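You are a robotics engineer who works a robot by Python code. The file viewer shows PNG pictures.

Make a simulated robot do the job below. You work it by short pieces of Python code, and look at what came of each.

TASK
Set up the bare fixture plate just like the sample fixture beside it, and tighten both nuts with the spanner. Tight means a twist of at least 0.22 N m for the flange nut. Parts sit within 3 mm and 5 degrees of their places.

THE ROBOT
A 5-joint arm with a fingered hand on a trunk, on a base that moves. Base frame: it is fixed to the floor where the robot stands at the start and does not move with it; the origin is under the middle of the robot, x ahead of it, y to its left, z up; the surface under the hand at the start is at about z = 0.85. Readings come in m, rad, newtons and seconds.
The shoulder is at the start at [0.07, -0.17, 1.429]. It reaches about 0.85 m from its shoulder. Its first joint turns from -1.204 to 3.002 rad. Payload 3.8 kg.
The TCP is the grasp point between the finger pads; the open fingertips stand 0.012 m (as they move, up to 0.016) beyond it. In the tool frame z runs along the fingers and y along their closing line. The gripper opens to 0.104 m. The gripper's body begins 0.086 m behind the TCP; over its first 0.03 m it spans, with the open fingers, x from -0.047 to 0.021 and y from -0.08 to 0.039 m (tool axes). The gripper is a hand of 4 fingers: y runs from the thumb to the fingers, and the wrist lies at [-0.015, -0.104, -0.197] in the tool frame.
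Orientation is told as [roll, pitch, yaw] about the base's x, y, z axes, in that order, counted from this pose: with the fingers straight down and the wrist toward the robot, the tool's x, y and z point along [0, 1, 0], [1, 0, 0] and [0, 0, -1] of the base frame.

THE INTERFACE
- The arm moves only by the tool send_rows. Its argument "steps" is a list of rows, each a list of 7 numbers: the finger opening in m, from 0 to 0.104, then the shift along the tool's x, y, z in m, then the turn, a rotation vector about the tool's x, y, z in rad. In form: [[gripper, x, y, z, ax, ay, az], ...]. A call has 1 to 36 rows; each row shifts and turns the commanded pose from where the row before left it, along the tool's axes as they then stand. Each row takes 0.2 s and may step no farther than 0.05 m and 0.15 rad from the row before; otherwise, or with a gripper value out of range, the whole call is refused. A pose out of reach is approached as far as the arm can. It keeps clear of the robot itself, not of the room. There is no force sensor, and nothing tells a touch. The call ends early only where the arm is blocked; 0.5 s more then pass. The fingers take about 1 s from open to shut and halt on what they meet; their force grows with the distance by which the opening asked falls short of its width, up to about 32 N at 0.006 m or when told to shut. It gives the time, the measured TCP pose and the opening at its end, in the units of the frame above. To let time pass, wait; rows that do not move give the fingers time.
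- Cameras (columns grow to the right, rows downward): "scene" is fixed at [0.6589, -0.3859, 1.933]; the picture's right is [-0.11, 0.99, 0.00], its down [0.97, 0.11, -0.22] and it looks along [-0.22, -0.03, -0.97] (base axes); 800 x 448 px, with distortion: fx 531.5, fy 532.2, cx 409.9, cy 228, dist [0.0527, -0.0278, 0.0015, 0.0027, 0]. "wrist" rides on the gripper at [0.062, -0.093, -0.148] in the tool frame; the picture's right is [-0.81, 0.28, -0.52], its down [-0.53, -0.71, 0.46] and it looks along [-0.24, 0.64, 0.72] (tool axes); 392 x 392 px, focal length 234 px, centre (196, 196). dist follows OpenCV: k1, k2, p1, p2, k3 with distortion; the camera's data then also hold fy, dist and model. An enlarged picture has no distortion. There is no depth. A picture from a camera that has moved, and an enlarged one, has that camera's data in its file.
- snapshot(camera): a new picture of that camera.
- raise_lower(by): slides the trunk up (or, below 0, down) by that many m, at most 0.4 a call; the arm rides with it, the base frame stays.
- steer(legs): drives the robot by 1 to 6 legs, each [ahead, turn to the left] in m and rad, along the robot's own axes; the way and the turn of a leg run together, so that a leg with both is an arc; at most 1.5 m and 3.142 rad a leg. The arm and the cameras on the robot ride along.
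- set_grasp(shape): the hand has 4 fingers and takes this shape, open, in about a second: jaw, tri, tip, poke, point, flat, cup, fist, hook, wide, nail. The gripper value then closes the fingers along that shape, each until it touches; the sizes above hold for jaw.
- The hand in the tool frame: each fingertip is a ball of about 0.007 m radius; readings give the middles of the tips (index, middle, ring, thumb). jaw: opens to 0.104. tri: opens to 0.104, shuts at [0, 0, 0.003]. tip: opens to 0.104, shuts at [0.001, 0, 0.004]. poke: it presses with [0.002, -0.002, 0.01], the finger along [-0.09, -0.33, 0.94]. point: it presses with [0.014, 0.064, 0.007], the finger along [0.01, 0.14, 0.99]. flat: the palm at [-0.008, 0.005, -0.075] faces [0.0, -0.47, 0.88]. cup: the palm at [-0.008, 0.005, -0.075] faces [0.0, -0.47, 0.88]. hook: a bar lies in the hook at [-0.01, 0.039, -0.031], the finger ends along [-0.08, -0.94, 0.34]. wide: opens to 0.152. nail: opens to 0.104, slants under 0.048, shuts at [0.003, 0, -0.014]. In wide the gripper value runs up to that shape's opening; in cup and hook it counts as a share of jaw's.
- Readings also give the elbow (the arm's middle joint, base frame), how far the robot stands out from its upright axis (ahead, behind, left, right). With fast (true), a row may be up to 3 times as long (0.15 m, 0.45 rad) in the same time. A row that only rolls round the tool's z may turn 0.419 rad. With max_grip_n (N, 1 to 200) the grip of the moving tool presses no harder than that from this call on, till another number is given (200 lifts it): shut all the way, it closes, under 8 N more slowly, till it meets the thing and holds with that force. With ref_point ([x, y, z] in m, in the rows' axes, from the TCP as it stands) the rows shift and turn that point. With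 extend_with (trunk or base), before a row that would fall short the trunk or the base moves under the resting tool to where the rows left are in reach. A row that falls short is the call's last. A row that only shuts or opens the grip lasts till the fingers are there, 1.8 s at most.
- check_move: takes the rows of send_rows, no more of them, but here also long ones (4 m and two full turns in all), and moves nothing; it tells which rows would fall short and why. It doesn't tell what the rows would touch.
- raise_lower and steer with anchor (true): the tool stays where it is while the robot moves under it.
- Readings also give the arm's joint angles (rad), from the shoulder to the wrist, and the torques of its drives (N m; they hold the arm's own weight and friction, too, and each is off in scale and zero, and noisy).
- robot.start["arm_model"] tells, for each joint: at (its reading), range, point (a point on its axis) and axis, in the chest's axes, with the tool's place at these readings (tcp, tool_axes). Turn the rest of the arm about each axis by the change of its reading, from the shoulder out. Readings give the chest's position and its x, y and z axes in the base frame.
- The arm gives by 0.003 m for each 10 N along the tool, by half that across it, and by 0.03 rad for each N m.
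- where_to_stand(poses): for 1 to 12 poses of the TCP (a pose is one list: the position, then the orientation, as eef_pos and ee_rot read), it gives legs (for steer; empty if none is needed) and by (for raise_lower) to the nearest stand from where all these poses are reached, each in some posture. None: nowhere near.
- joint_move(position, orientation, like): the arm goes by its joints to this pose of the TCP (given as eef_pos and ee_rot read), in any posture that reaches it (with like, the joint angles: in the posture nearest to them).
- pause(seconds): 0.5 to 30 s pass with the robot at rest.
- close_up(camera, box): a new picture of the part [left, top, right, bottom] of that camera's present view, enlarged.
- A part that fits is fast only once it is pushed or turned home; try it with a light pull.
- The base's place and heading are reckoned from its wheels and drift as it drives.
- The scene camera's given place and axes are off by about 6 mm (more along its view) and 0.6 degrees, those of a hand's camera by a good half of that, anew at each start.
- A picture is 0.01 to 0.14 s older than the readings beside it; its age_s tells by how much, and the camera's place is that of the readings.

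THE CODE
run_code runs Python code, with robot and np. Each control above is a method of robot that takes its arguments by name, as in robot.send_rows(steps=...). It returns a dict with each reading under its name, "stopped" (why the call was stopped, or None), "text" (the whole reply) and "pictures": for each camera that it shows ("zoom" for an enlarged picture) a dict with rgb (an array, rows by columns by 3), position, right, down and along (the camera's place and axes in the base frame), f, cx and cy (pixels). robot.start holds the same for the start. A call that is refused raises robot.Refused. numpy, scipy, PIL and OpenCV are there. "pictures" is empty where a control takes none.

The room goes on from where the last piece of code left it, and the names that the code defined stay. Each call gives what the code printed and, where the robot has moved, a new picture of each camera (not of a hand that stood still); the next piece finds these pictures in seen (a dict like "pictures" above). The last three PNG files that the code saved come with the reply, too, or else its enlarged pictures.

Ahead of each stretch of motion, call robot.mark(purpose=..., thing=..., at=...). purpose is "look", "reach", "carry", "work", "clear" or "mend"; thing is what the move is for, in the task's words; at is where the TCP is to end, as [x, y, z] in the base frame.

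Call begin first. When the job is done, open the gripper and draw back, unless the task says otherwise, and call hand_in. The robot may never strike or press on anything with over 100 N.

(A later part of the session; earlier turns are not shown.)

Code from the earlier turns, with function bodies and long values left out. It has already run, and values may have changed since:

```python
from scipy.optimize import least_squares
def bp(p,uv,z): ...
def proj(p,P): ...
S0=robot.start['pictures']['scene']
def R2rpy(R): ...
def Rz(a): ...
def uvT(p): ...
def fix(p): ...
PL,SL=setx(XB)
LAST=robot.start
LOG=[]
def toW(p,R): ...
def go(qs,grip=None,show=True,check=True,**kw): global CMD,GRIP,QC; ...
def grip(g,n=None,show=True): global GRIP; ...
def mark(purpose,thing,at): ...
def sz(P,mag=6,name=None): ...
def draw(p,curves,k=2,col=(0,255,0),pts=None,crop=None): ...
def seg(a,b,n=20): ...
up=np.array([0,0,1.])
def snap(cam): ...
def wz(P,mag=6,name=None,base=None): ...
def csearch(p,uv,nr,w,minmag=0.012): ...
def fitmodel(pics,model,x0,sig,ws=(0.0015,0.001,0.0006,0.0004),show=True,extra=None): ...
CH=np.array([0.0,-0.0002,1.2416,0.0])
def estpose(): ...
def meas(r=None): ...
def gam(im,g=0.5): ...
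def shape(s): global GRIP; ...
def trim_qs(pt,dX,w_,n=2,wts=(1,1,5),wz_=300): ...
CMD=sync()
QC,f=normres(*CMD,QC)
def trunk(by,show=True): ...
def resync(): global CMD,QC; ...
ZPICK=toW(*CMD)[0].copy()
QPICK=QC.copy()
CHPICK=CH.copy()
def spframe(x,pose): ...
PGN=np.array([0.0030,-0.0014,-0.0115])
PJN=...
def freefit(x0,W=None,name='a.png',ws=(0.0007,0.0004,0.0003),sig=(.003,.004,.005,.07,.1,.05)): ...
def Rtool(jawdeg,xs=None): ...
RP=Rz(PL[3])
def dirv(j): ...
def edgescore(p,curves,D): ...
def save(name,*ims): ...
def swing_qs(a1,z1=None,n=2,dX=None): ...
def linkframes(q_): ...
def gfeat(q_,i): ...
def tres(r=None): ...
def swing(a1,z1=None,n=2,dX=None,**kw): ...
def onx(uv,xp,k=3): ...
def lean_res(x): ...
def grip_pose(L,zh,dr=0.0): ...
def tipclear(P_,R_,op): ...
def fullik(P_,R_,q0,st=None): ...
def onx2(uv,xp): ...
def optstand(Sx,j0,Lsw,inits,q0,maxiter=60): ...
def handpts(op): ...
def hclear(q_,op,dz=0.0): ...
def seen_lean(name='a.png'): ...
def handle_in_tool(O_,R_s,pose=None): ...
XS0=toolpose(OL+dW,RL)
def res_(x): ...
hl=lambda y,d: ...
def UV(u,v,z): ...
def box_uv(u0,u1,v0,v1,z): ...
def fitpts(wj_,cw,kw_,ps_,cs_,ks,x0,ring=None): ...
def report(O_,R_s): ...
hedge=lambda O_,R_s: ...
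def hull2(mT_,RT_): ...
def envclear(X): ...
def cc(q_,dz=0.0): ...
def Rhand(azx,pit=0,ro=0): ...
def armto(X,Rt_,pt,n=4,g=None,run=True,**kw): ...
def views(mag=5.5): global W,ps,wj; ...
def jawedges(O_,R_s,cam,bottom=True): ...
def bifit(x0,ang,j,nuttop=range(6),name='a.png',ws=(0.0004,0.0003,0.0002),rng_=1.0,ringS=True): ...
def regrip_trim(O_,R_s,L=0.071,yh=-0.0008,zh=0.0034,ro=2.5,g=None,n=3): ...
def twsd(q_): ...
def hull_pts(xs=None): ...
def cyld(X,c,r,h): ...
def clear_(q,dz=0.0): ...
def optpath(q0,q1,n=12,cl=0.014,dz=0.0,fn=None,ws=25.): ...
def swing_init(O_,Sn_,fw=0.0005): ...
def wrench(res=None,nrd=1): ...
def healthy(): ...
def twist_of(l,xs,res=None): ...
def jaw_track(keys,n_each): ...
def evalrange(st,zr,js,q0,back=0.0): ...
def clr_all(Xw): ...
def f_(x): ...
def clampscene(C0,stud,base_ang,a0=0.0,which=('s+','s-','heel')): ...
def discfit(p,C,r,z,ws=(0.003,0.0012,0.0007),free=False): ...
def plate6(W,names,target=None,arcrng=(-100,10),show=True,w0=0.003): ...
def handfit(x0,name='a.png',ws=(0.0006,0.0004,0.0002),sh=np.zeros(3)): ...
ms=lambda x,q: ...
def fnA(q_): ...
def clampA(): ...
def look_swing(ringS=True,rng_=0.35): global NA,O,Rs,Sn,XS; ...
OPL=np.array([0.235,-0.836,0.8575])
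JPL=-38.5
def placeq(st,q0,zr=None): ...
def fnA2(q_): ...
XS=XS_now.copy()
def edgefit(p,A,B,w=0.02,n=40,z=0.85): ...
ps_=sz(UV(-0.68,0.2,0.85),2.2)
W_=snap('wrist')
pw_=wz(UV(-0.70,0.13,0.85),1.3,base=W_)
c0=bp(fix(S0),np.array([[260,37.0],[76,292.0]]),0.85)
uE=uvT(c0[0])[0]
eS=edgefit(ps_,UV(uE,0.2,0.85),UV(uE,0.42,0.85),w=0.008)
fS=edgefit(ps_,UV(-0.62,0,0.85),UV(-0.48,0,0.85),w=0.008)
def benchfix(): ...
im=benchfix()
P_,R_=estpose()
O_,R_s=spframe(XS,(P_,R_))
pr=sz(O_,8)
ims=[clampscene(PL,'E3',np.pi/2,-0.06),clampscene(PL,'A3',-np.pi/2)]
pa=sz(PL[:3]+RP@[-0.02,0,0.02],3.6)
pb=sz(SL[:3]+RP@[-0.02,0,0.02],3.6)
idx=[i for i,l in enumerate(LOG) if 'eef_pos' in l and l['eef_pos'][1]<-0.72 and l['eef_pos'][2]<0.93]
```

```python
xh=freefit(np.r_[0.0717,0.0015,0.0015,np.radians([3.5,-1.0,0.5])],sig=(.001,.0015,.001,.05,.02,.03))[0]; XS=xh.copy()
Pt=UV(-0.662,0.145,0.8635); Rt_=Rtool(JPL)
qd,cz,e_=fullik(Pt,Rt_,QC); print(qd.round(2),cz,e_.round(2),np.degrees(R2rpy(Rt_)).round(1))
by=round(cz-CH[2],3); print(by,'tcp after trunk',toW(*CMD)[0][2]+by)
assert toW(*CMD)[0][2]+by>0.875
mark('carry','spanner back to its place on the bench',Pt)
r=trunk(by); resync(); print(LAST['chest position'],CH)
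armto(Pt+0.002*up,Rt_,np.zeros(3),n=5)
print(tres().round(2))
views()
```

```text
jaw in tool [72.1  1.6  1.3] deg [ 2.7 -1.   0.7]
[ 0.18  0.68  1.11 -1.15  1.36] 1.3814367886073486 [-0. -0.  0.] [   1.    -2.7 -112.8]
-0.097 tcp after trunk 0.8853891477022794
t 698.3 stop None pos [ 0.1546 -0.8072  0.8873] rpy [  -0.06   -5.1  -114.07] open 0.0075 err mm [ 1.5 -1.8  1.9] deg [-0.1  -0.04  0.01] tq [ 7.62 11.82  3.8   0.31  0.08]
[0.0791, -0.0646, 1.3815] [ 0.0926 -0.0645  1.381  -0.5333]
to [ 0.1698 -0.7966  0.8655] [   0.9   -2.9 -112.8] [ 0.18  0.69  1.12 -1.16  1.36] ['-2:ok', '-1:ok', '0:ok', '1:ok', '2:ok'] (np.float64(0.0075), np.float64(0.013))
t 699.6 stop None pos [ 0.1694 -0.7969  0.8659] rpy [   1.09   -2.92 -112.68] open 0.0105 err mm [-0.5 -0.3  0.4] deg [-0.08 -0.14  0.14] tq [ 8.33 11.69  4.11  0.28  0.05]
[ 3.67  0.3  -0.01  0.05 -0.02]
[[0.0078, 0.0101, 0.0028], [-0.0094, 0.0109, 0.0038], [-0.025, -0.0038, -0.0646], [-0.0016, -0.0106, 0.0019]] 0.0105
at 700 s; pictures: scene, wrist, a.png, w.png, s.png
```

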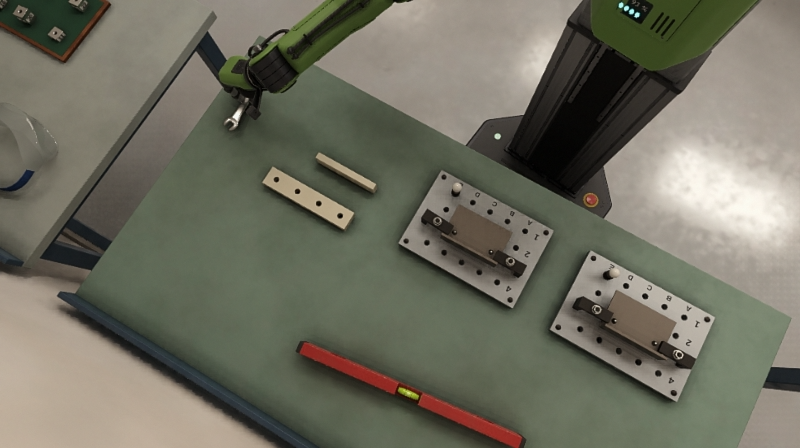

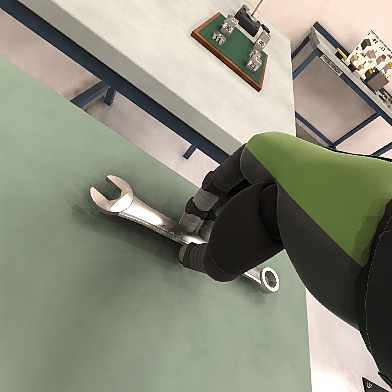

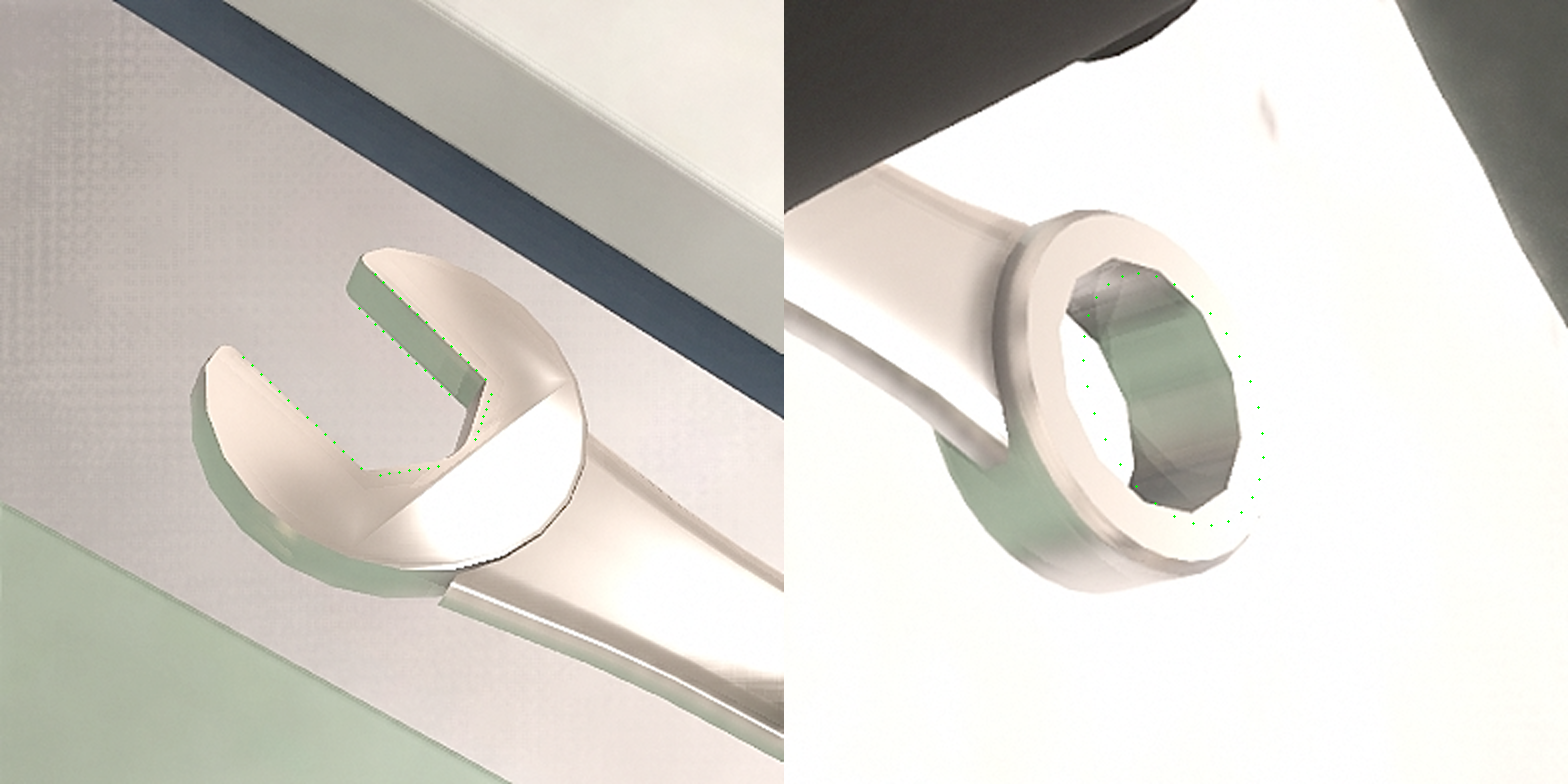

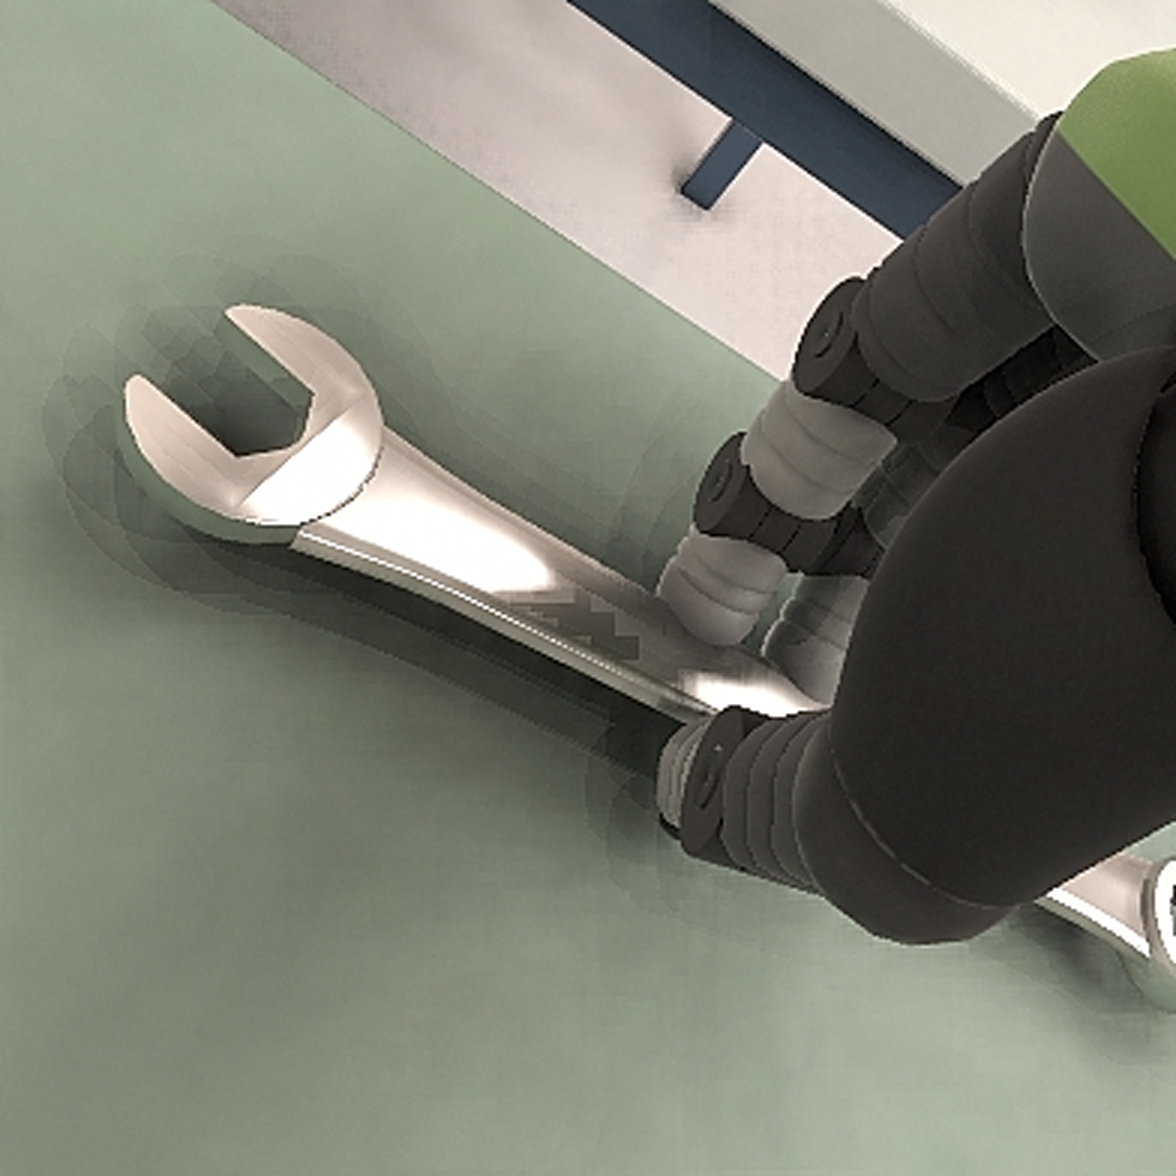

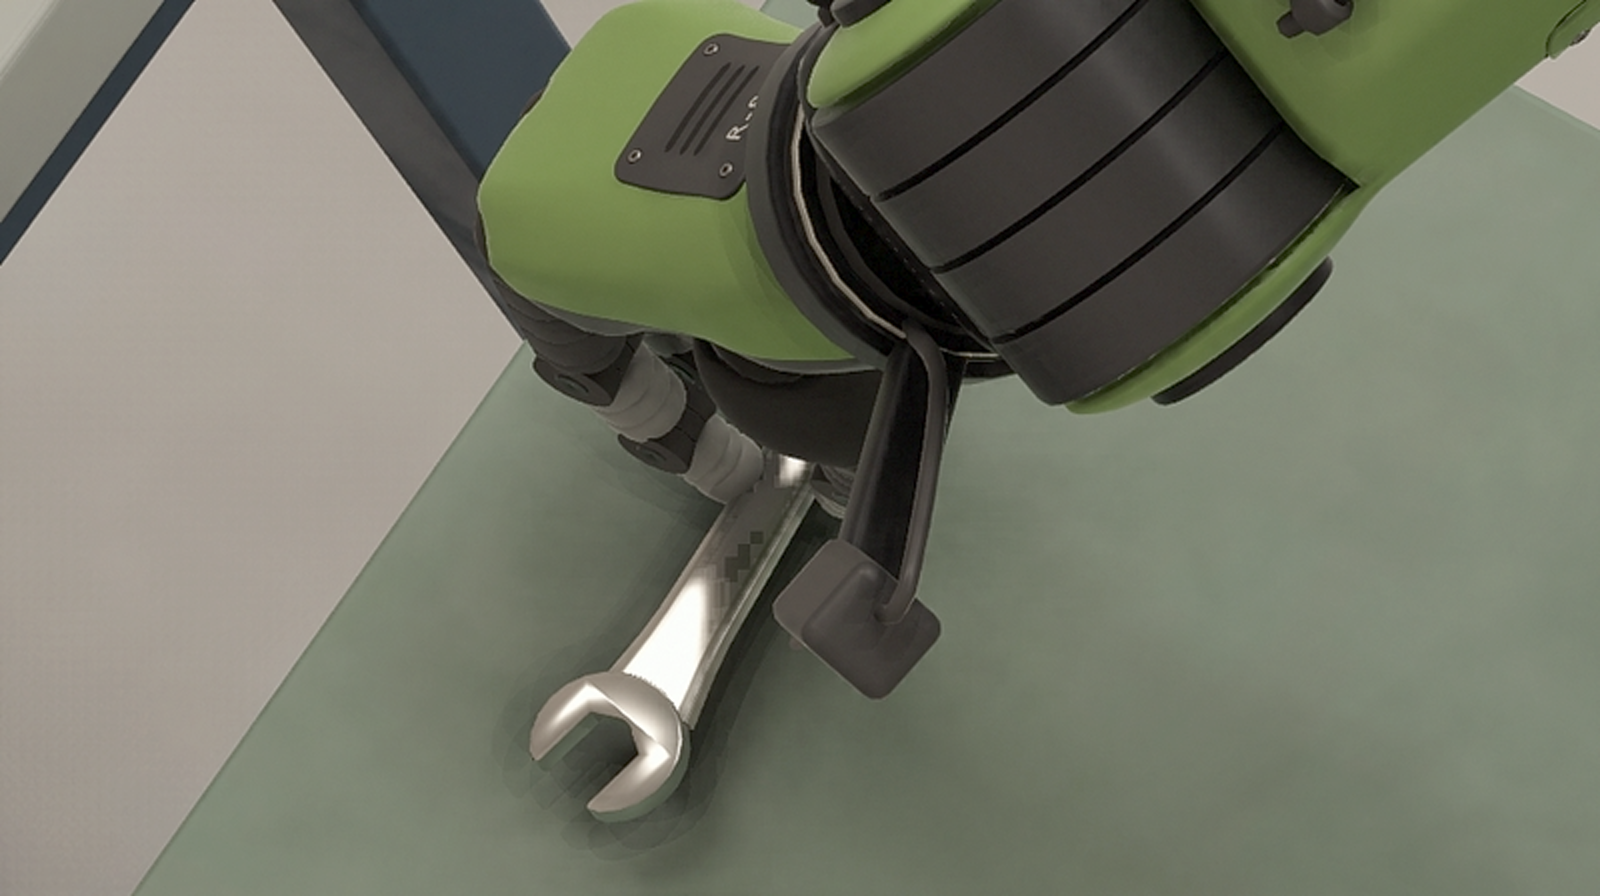

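```python
qs=trim_qs(np.zeros(3),[0,0,-0.0035],np.zeros(3),n=2); go(qs); resync()
mark('clear','spanner',toW(*CMD)[0]+0.012*up)
grip(0.020); resync()
qs=trim_qs(np.zeros(3),[0,0,0.012],np.zeros(3),n=3); go(qs,0.034); resync()
views()
```

```text
trim: left over deg [ 0.23  0.09 -0.  ] mm [-0. -0.  0.]
t 700.3 stop None pos [ 0.1706 -0.7961  0.862 ] rpy [   1.15   -2.69 -112.74] open 0.0101 err mm [ 0.1  0.3 -0.3] deg [-0.09 -0.09  0.08] tq [ 7.48 11.64  4.59  0.27  0.11]
t 701.6 stop None pos [ 0.1707 -0.796   0.8624] rpy [   1.15   -2.81 -112.62] open 0.021 err mm [0.2 0.4 0.1] deg [-0.19 -0.06  0.19] tq [ 7.54 11.6   4.05  0.23  0.06]
   tips [[0.009, 0.0169, 0.0025], [-0.0087, 0.0177, 0.0038], [-0.0252, -0.0073, -0.0567], [0.0003, -0.0177, 0.0034]]
trim: left over deg [-0.77 -0.31  0.01] mm [ 0.  0. -0.]
t 702.6 stop None pos [ 0.1699 -0.7976  0.8751] rpy [   0.86   -3.27 -112.96] open 0.0351 err mm [-0.2 -1.3  0.7] deg [ 0.11 -0.21 -0.13] tq [ 7.41 11.95  4.08  0.16  0.06]
[[0.009, 0.0246, 0.0038], [-0.009, 0.0241, 0.0039], [-0.0249, -0.0079, -0.0553], [-0.0008, -0.0246, 0.0032]] 0.0351
at 703 s; pictures: scene, wrist, w.png, s.png
```

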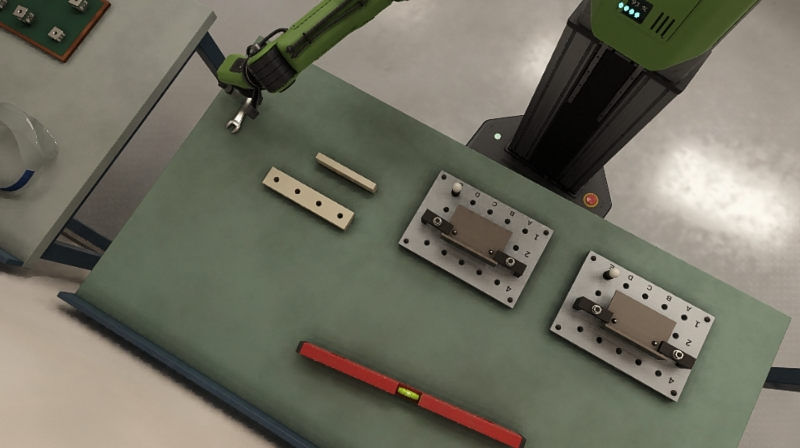

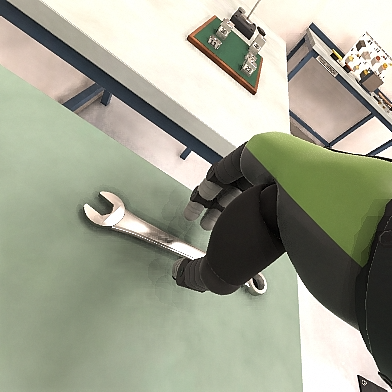

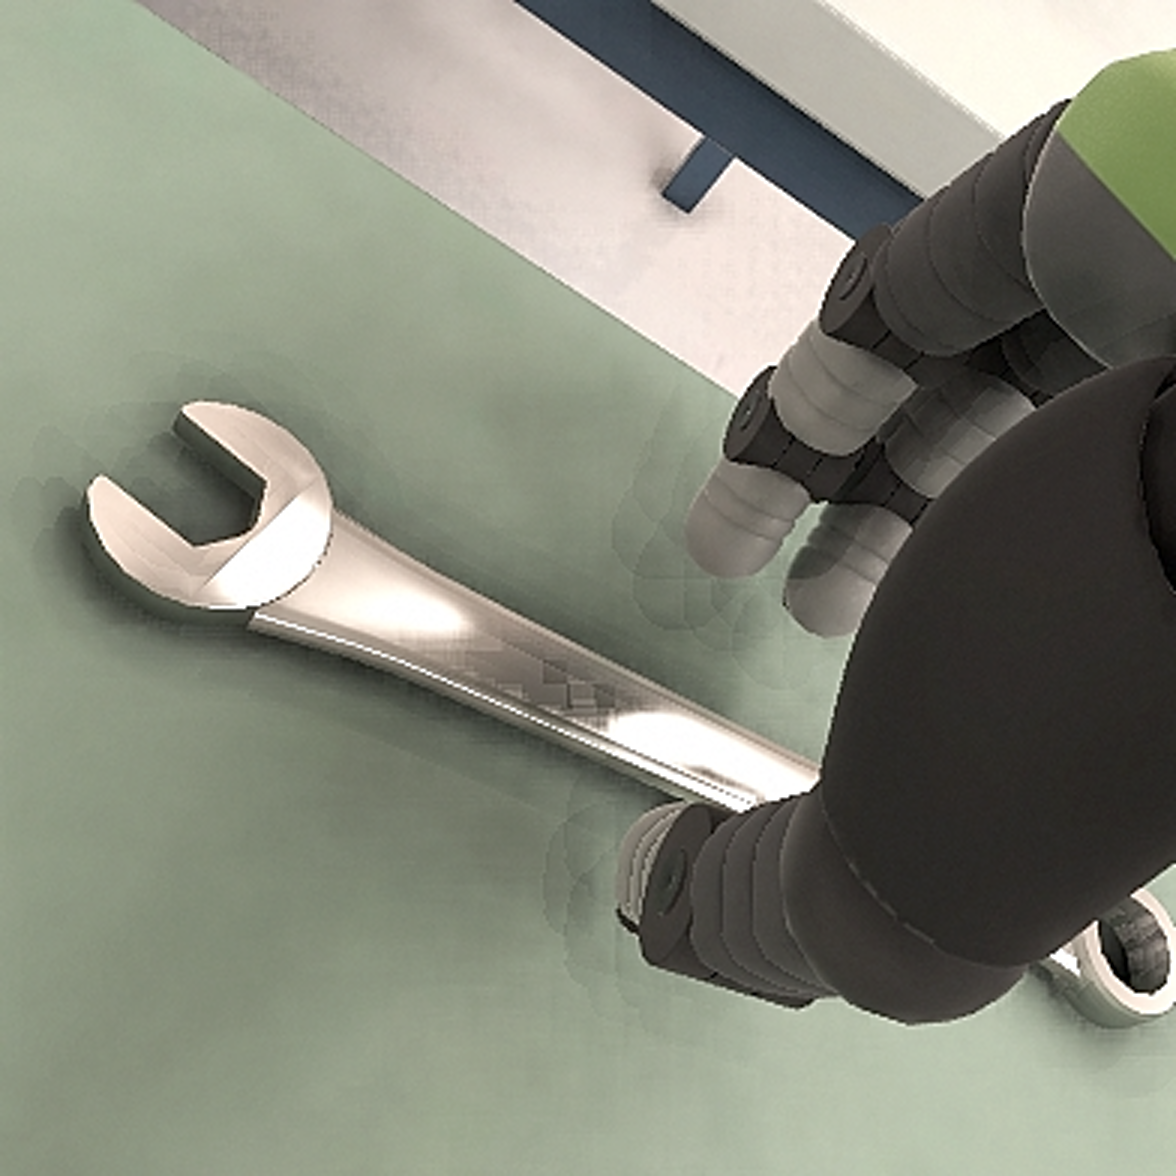

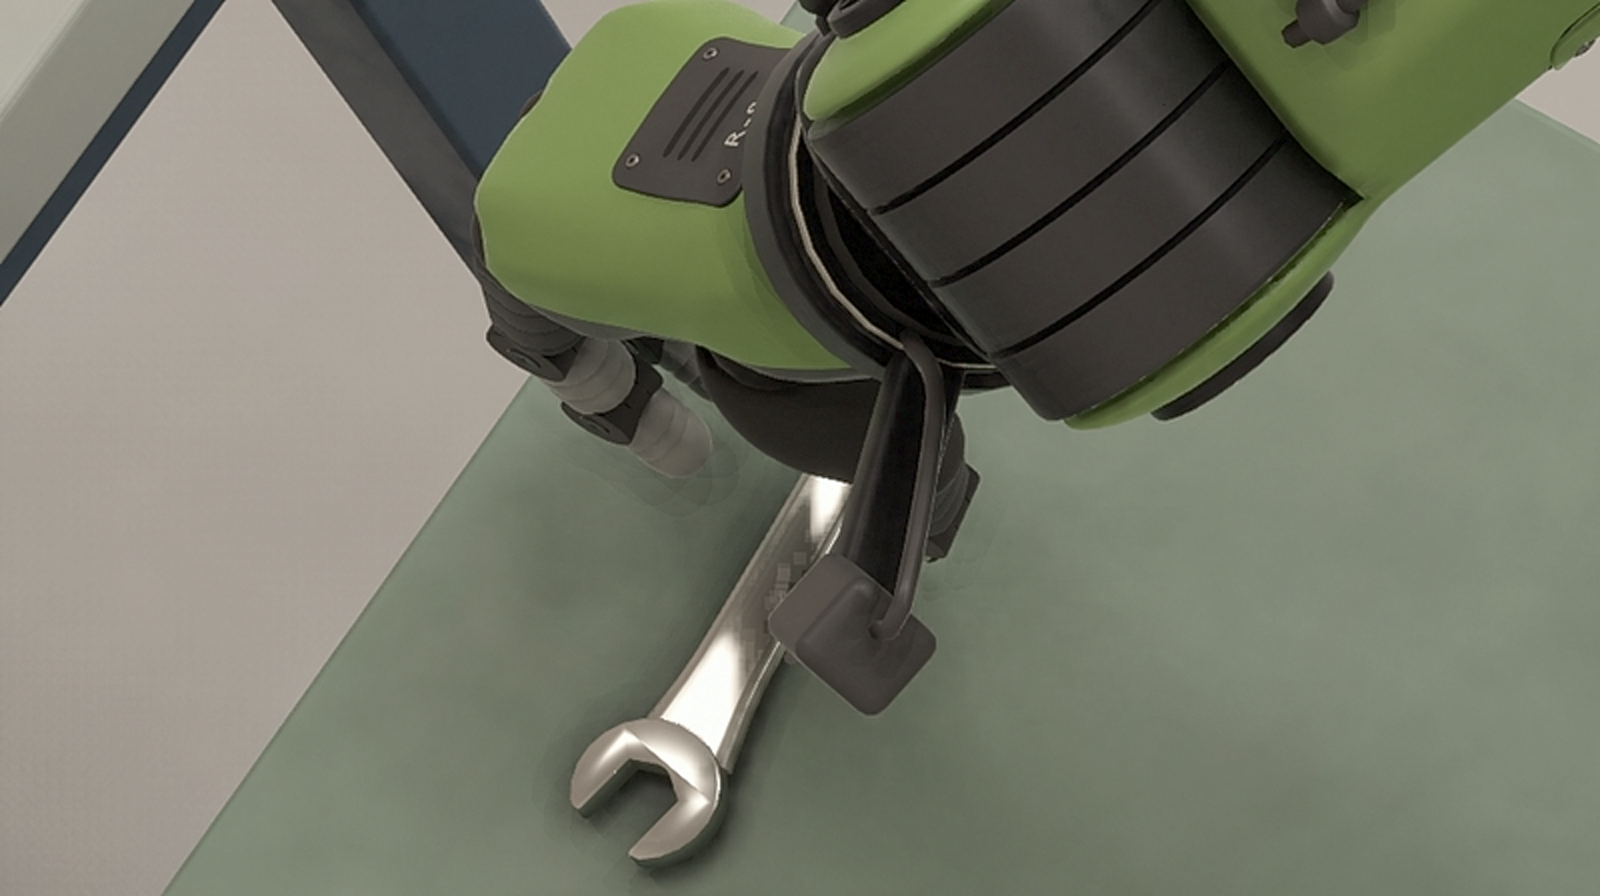

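```python
W_=snap('wrist'); Og=np.r_[OPL[:2]+[0.002,0.008],0.8558]
def benchpose(Og,jg,W_=None,name='a.png',which=('f','n','sf','sn')):
    W_=W_ or snap('wrist'); wj_=wz(Og,4.5,base=W_); pg=dict(wj_,rgb=gam(wj_['rgb'],0.8)); cam=fix(wj_)['position']
    G=np.array([(a,b,0) for a in np.arange(-0.012,0.0121,0.0004) for b in np.arange(-0.012,0.0121,0.0004)])
    best=max(((lambda sc:(sc.max(),G[sc.argmax()],j))(edgescore(pg,jawedges(Og,Rz(np.radians(j)),cam),G)) for j in jg+np.arange(-6,6.1,2)),key=lambda t:t[0])
    m=lambda x,q:jawedges(np.r_[x[:2],Og[2]],Rz(x[2]),cam)
    x=fitmodel([pg],m,[*(Og+best[1])[:2],np.radians(best[2])],[.001,.001,.05],ws=(0.0006,0.0004),show=False)
    save(name,draw(pg,m(x,fix(pg)),k=2)); return np.r_[x[:2],Og[2]],np.degrees(x[2])
Ob,jb=benchpose(Og,JPL,W_); print(Ob,jb,uvT(Ob))
hz=dirv(jb+15); Mid=Ob-0.070*hz; Mid[2]=0.8536; print('handle',Mid,uvT(Mid),jb+15,'tcp now',toW(*CMD)[0])
```

```text
[ 0.237  -0.8214  0.8558] -33.25887896160144 [-0.6579  0.2165]
handle [ 0.1705 -0.7995  0.8536] [-0.6644  0.1468] -18.25887896160144 tcp now [ 0.1701 -0.7965  0.8742]
at 703 s; pictures: a.png
```

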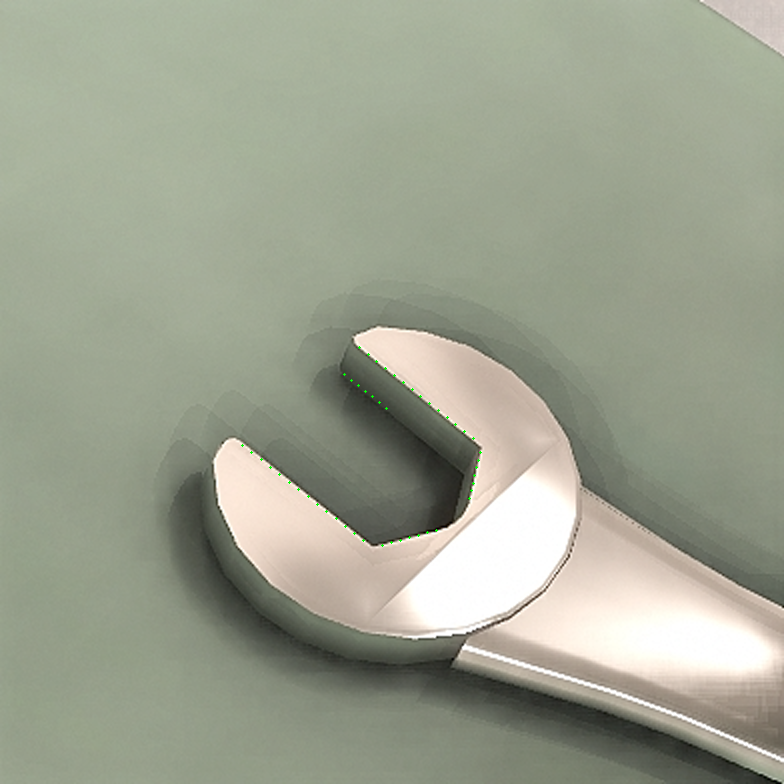

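```python
mark('mend','spanner, back to its lettered side',[Mid[0],Mid[1],0.8425])
shape('nail'); resync(); grip(0.027); resync()
Rt_=Rhand(-19.5,0,-2.0); pt_=np.array([0.003,-0.001,-0.0115])
armto(np.r_[Mid[:2],0.8445+0.0115],Rt_,pt_,n=5)
print(tres().round(2)); P_,R_=meas(); print('tips world z',[(P_+R_@np.array(t_))[2].round(4) for t_ in LAST['fingertips']])
views(8)
```

```text
t 703.5 stop None pos [ 0.1697 -0.7975  0.8749] rpy [   0.86   -3.27 -112.96] open 0.1029 err mm [-0.4 -0.9  0.7] deg [ 0.1  -0.21 -0.13] tq [ 7.87 11.59  4.09  0.21  0.07]
t 705.5 stop None pos [ 0.1697 -0.7975  0.8748] rpy [   0.86   -3.27 -112.96] open 0.0258 err mm [-0.8 -0.7  0.8] deg [ 0.1  -0.21 -0.13] tq [ 7.8  11.74  4.03  0.22  0.07]
   tips [[0.0022, 0.0189, -0.014], [-0.0092, -0.0034, -0.0481], [-0.024, -0.0066, -0.0557], [0.0018, -0.0209, -0.0163]]
to [ 0.1672 -0.7998  0.8445] [  -0.    -2.1 -109.5] [ 0.21  0.67  1.01 -1.05  1.29] ['-2:ok', '-1:ok', '0:ok', '1:ok', '2:ok'] (np.float64(0.0083), np.float64(0.017))
t 706.8 stop None pos [ 0.1654 -0.8004  0.8446] rpy [   0.06   -2.01 -109.75] open 0.0261 err mm [-1.8 -0.6  0.1] deg [ 0.07 -0.14 -0.25] tq [ 7.35 12.05  4.34  0.31  0.07]
[ 2.7   0.69  0.25  0.06 -0.  ]
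tips world z [np.float64(0.858), np.float64(0.8909), np.float64(0.8992), np.float64(0.8589)]
[[0.002, 0.0209, -0.0127], [-0.0087, -0.0041, -0.0465], [-0.025, -0.0076, -0.0549], [0.002, -0.0209, -0.015]] 0.0261
at 707 s; pictures: scene, wrist, w.png, s.png
```

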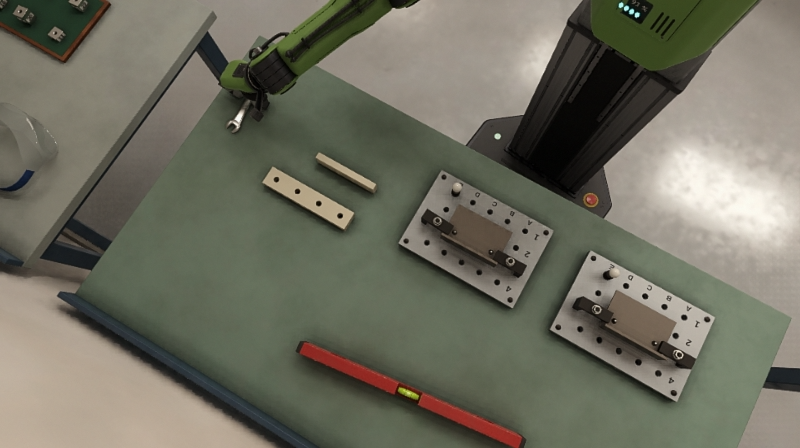

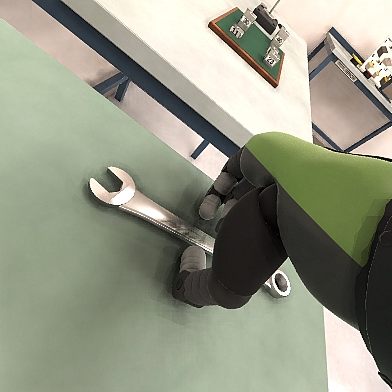

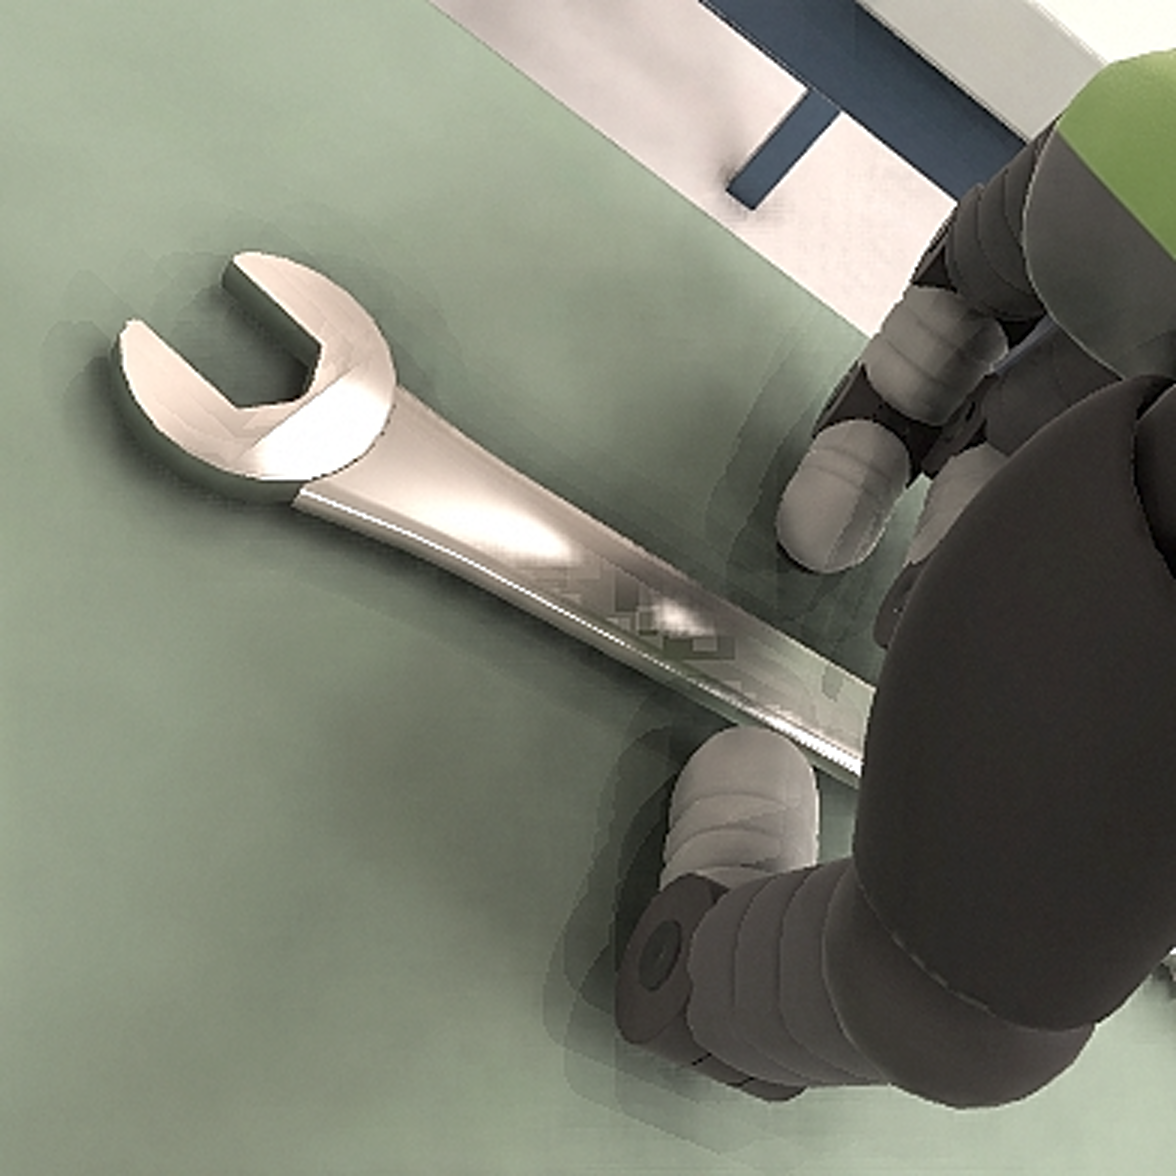

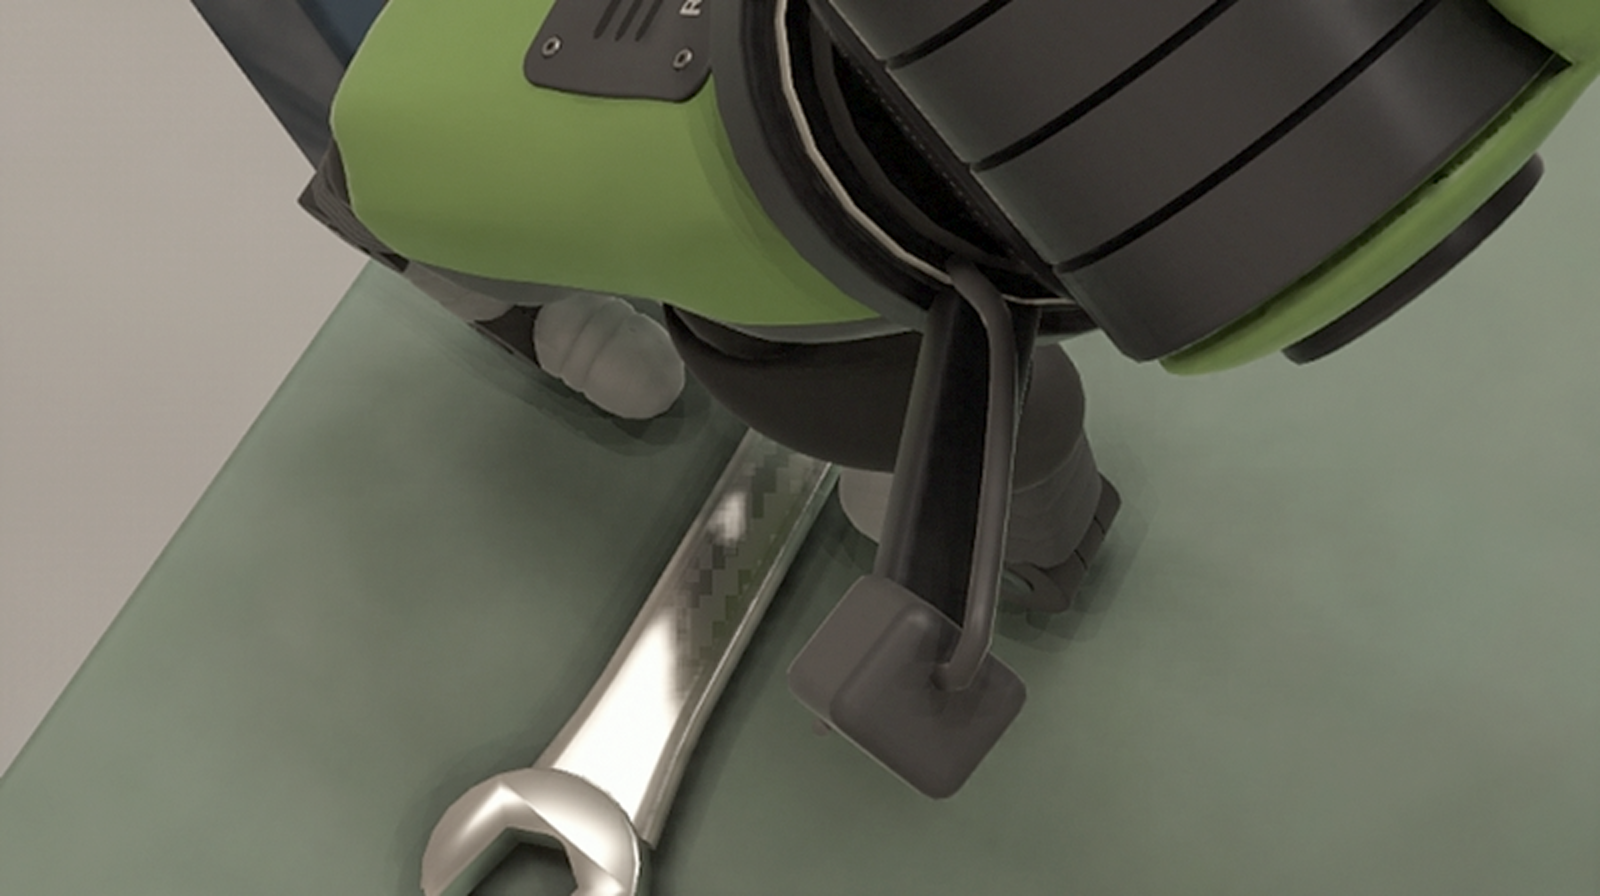

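```python
qs=trim_qs(pt_,[0,0,-0.0024],np.zeros(3),n=2); go(qs); resync(); print(tres().round(2))
grip(0.0,n=10); resync()
qs=trim_qs(pt_,[0,0,0.009],np.zeros(3),n=2); go(qs); resync()
views(8)
```

```text
trim: left over deg [ 0.16  0.07 -0.  ] mm [-0. -0.  0.]
t 707.6 stop None pos [ 0.168  -0.7995  0.8438] rpy [   0.11   -1.83 -109.64] open 0.0262 err mm [0.9 0.8 1.5] deg [ 0.1  -0.14 -0.13] tq [ 7.98 10.14  3.55  0.37  0.05]
[ 3.3  -1.2  -0.54  0.12 -0.02]
t 708.3 stop None pos [ 0.1684 -0.7991  0.8435] rpy [   0.11   -1.83 -109.64] open 0.0138 err mm [1.2 1.1 1.1] deg [ 0.09 -0.14 -0.12] tq [ 6.88 11.44  3.73  0.11  0.06]
   tips [[0.0031, 0.0115, -0.0131], [-0.0087, -0.0041, -0.0465], [-0.025, -0.0076, -0.0549], [0.0024, -0.016, -0.0147]]
trim: left over deg [-0.59 -0.26  0.01] mm [ 0.  0. -0.]
t 709.2 stop None pos [ 0.1666 -0.8003  0.8506] rpy [  -0.11   -2.41 -109.63] open 0.0059 err mm [-0.3  0.1 -1.1] deg [ 0.12 -0.2  -0.11] tq [ 8.55 11.87  4.39  0.21  0.04]
[[0.004, 0.0078, -0.0143], [-0.009, -0.0042, -0.0538], [-0.0257, -0.0068, -0.061], [0.0029, -0.0141, -0.0139]] 0.0059
at 709 s; pictures: scene, wrist, w.png, s.png
```

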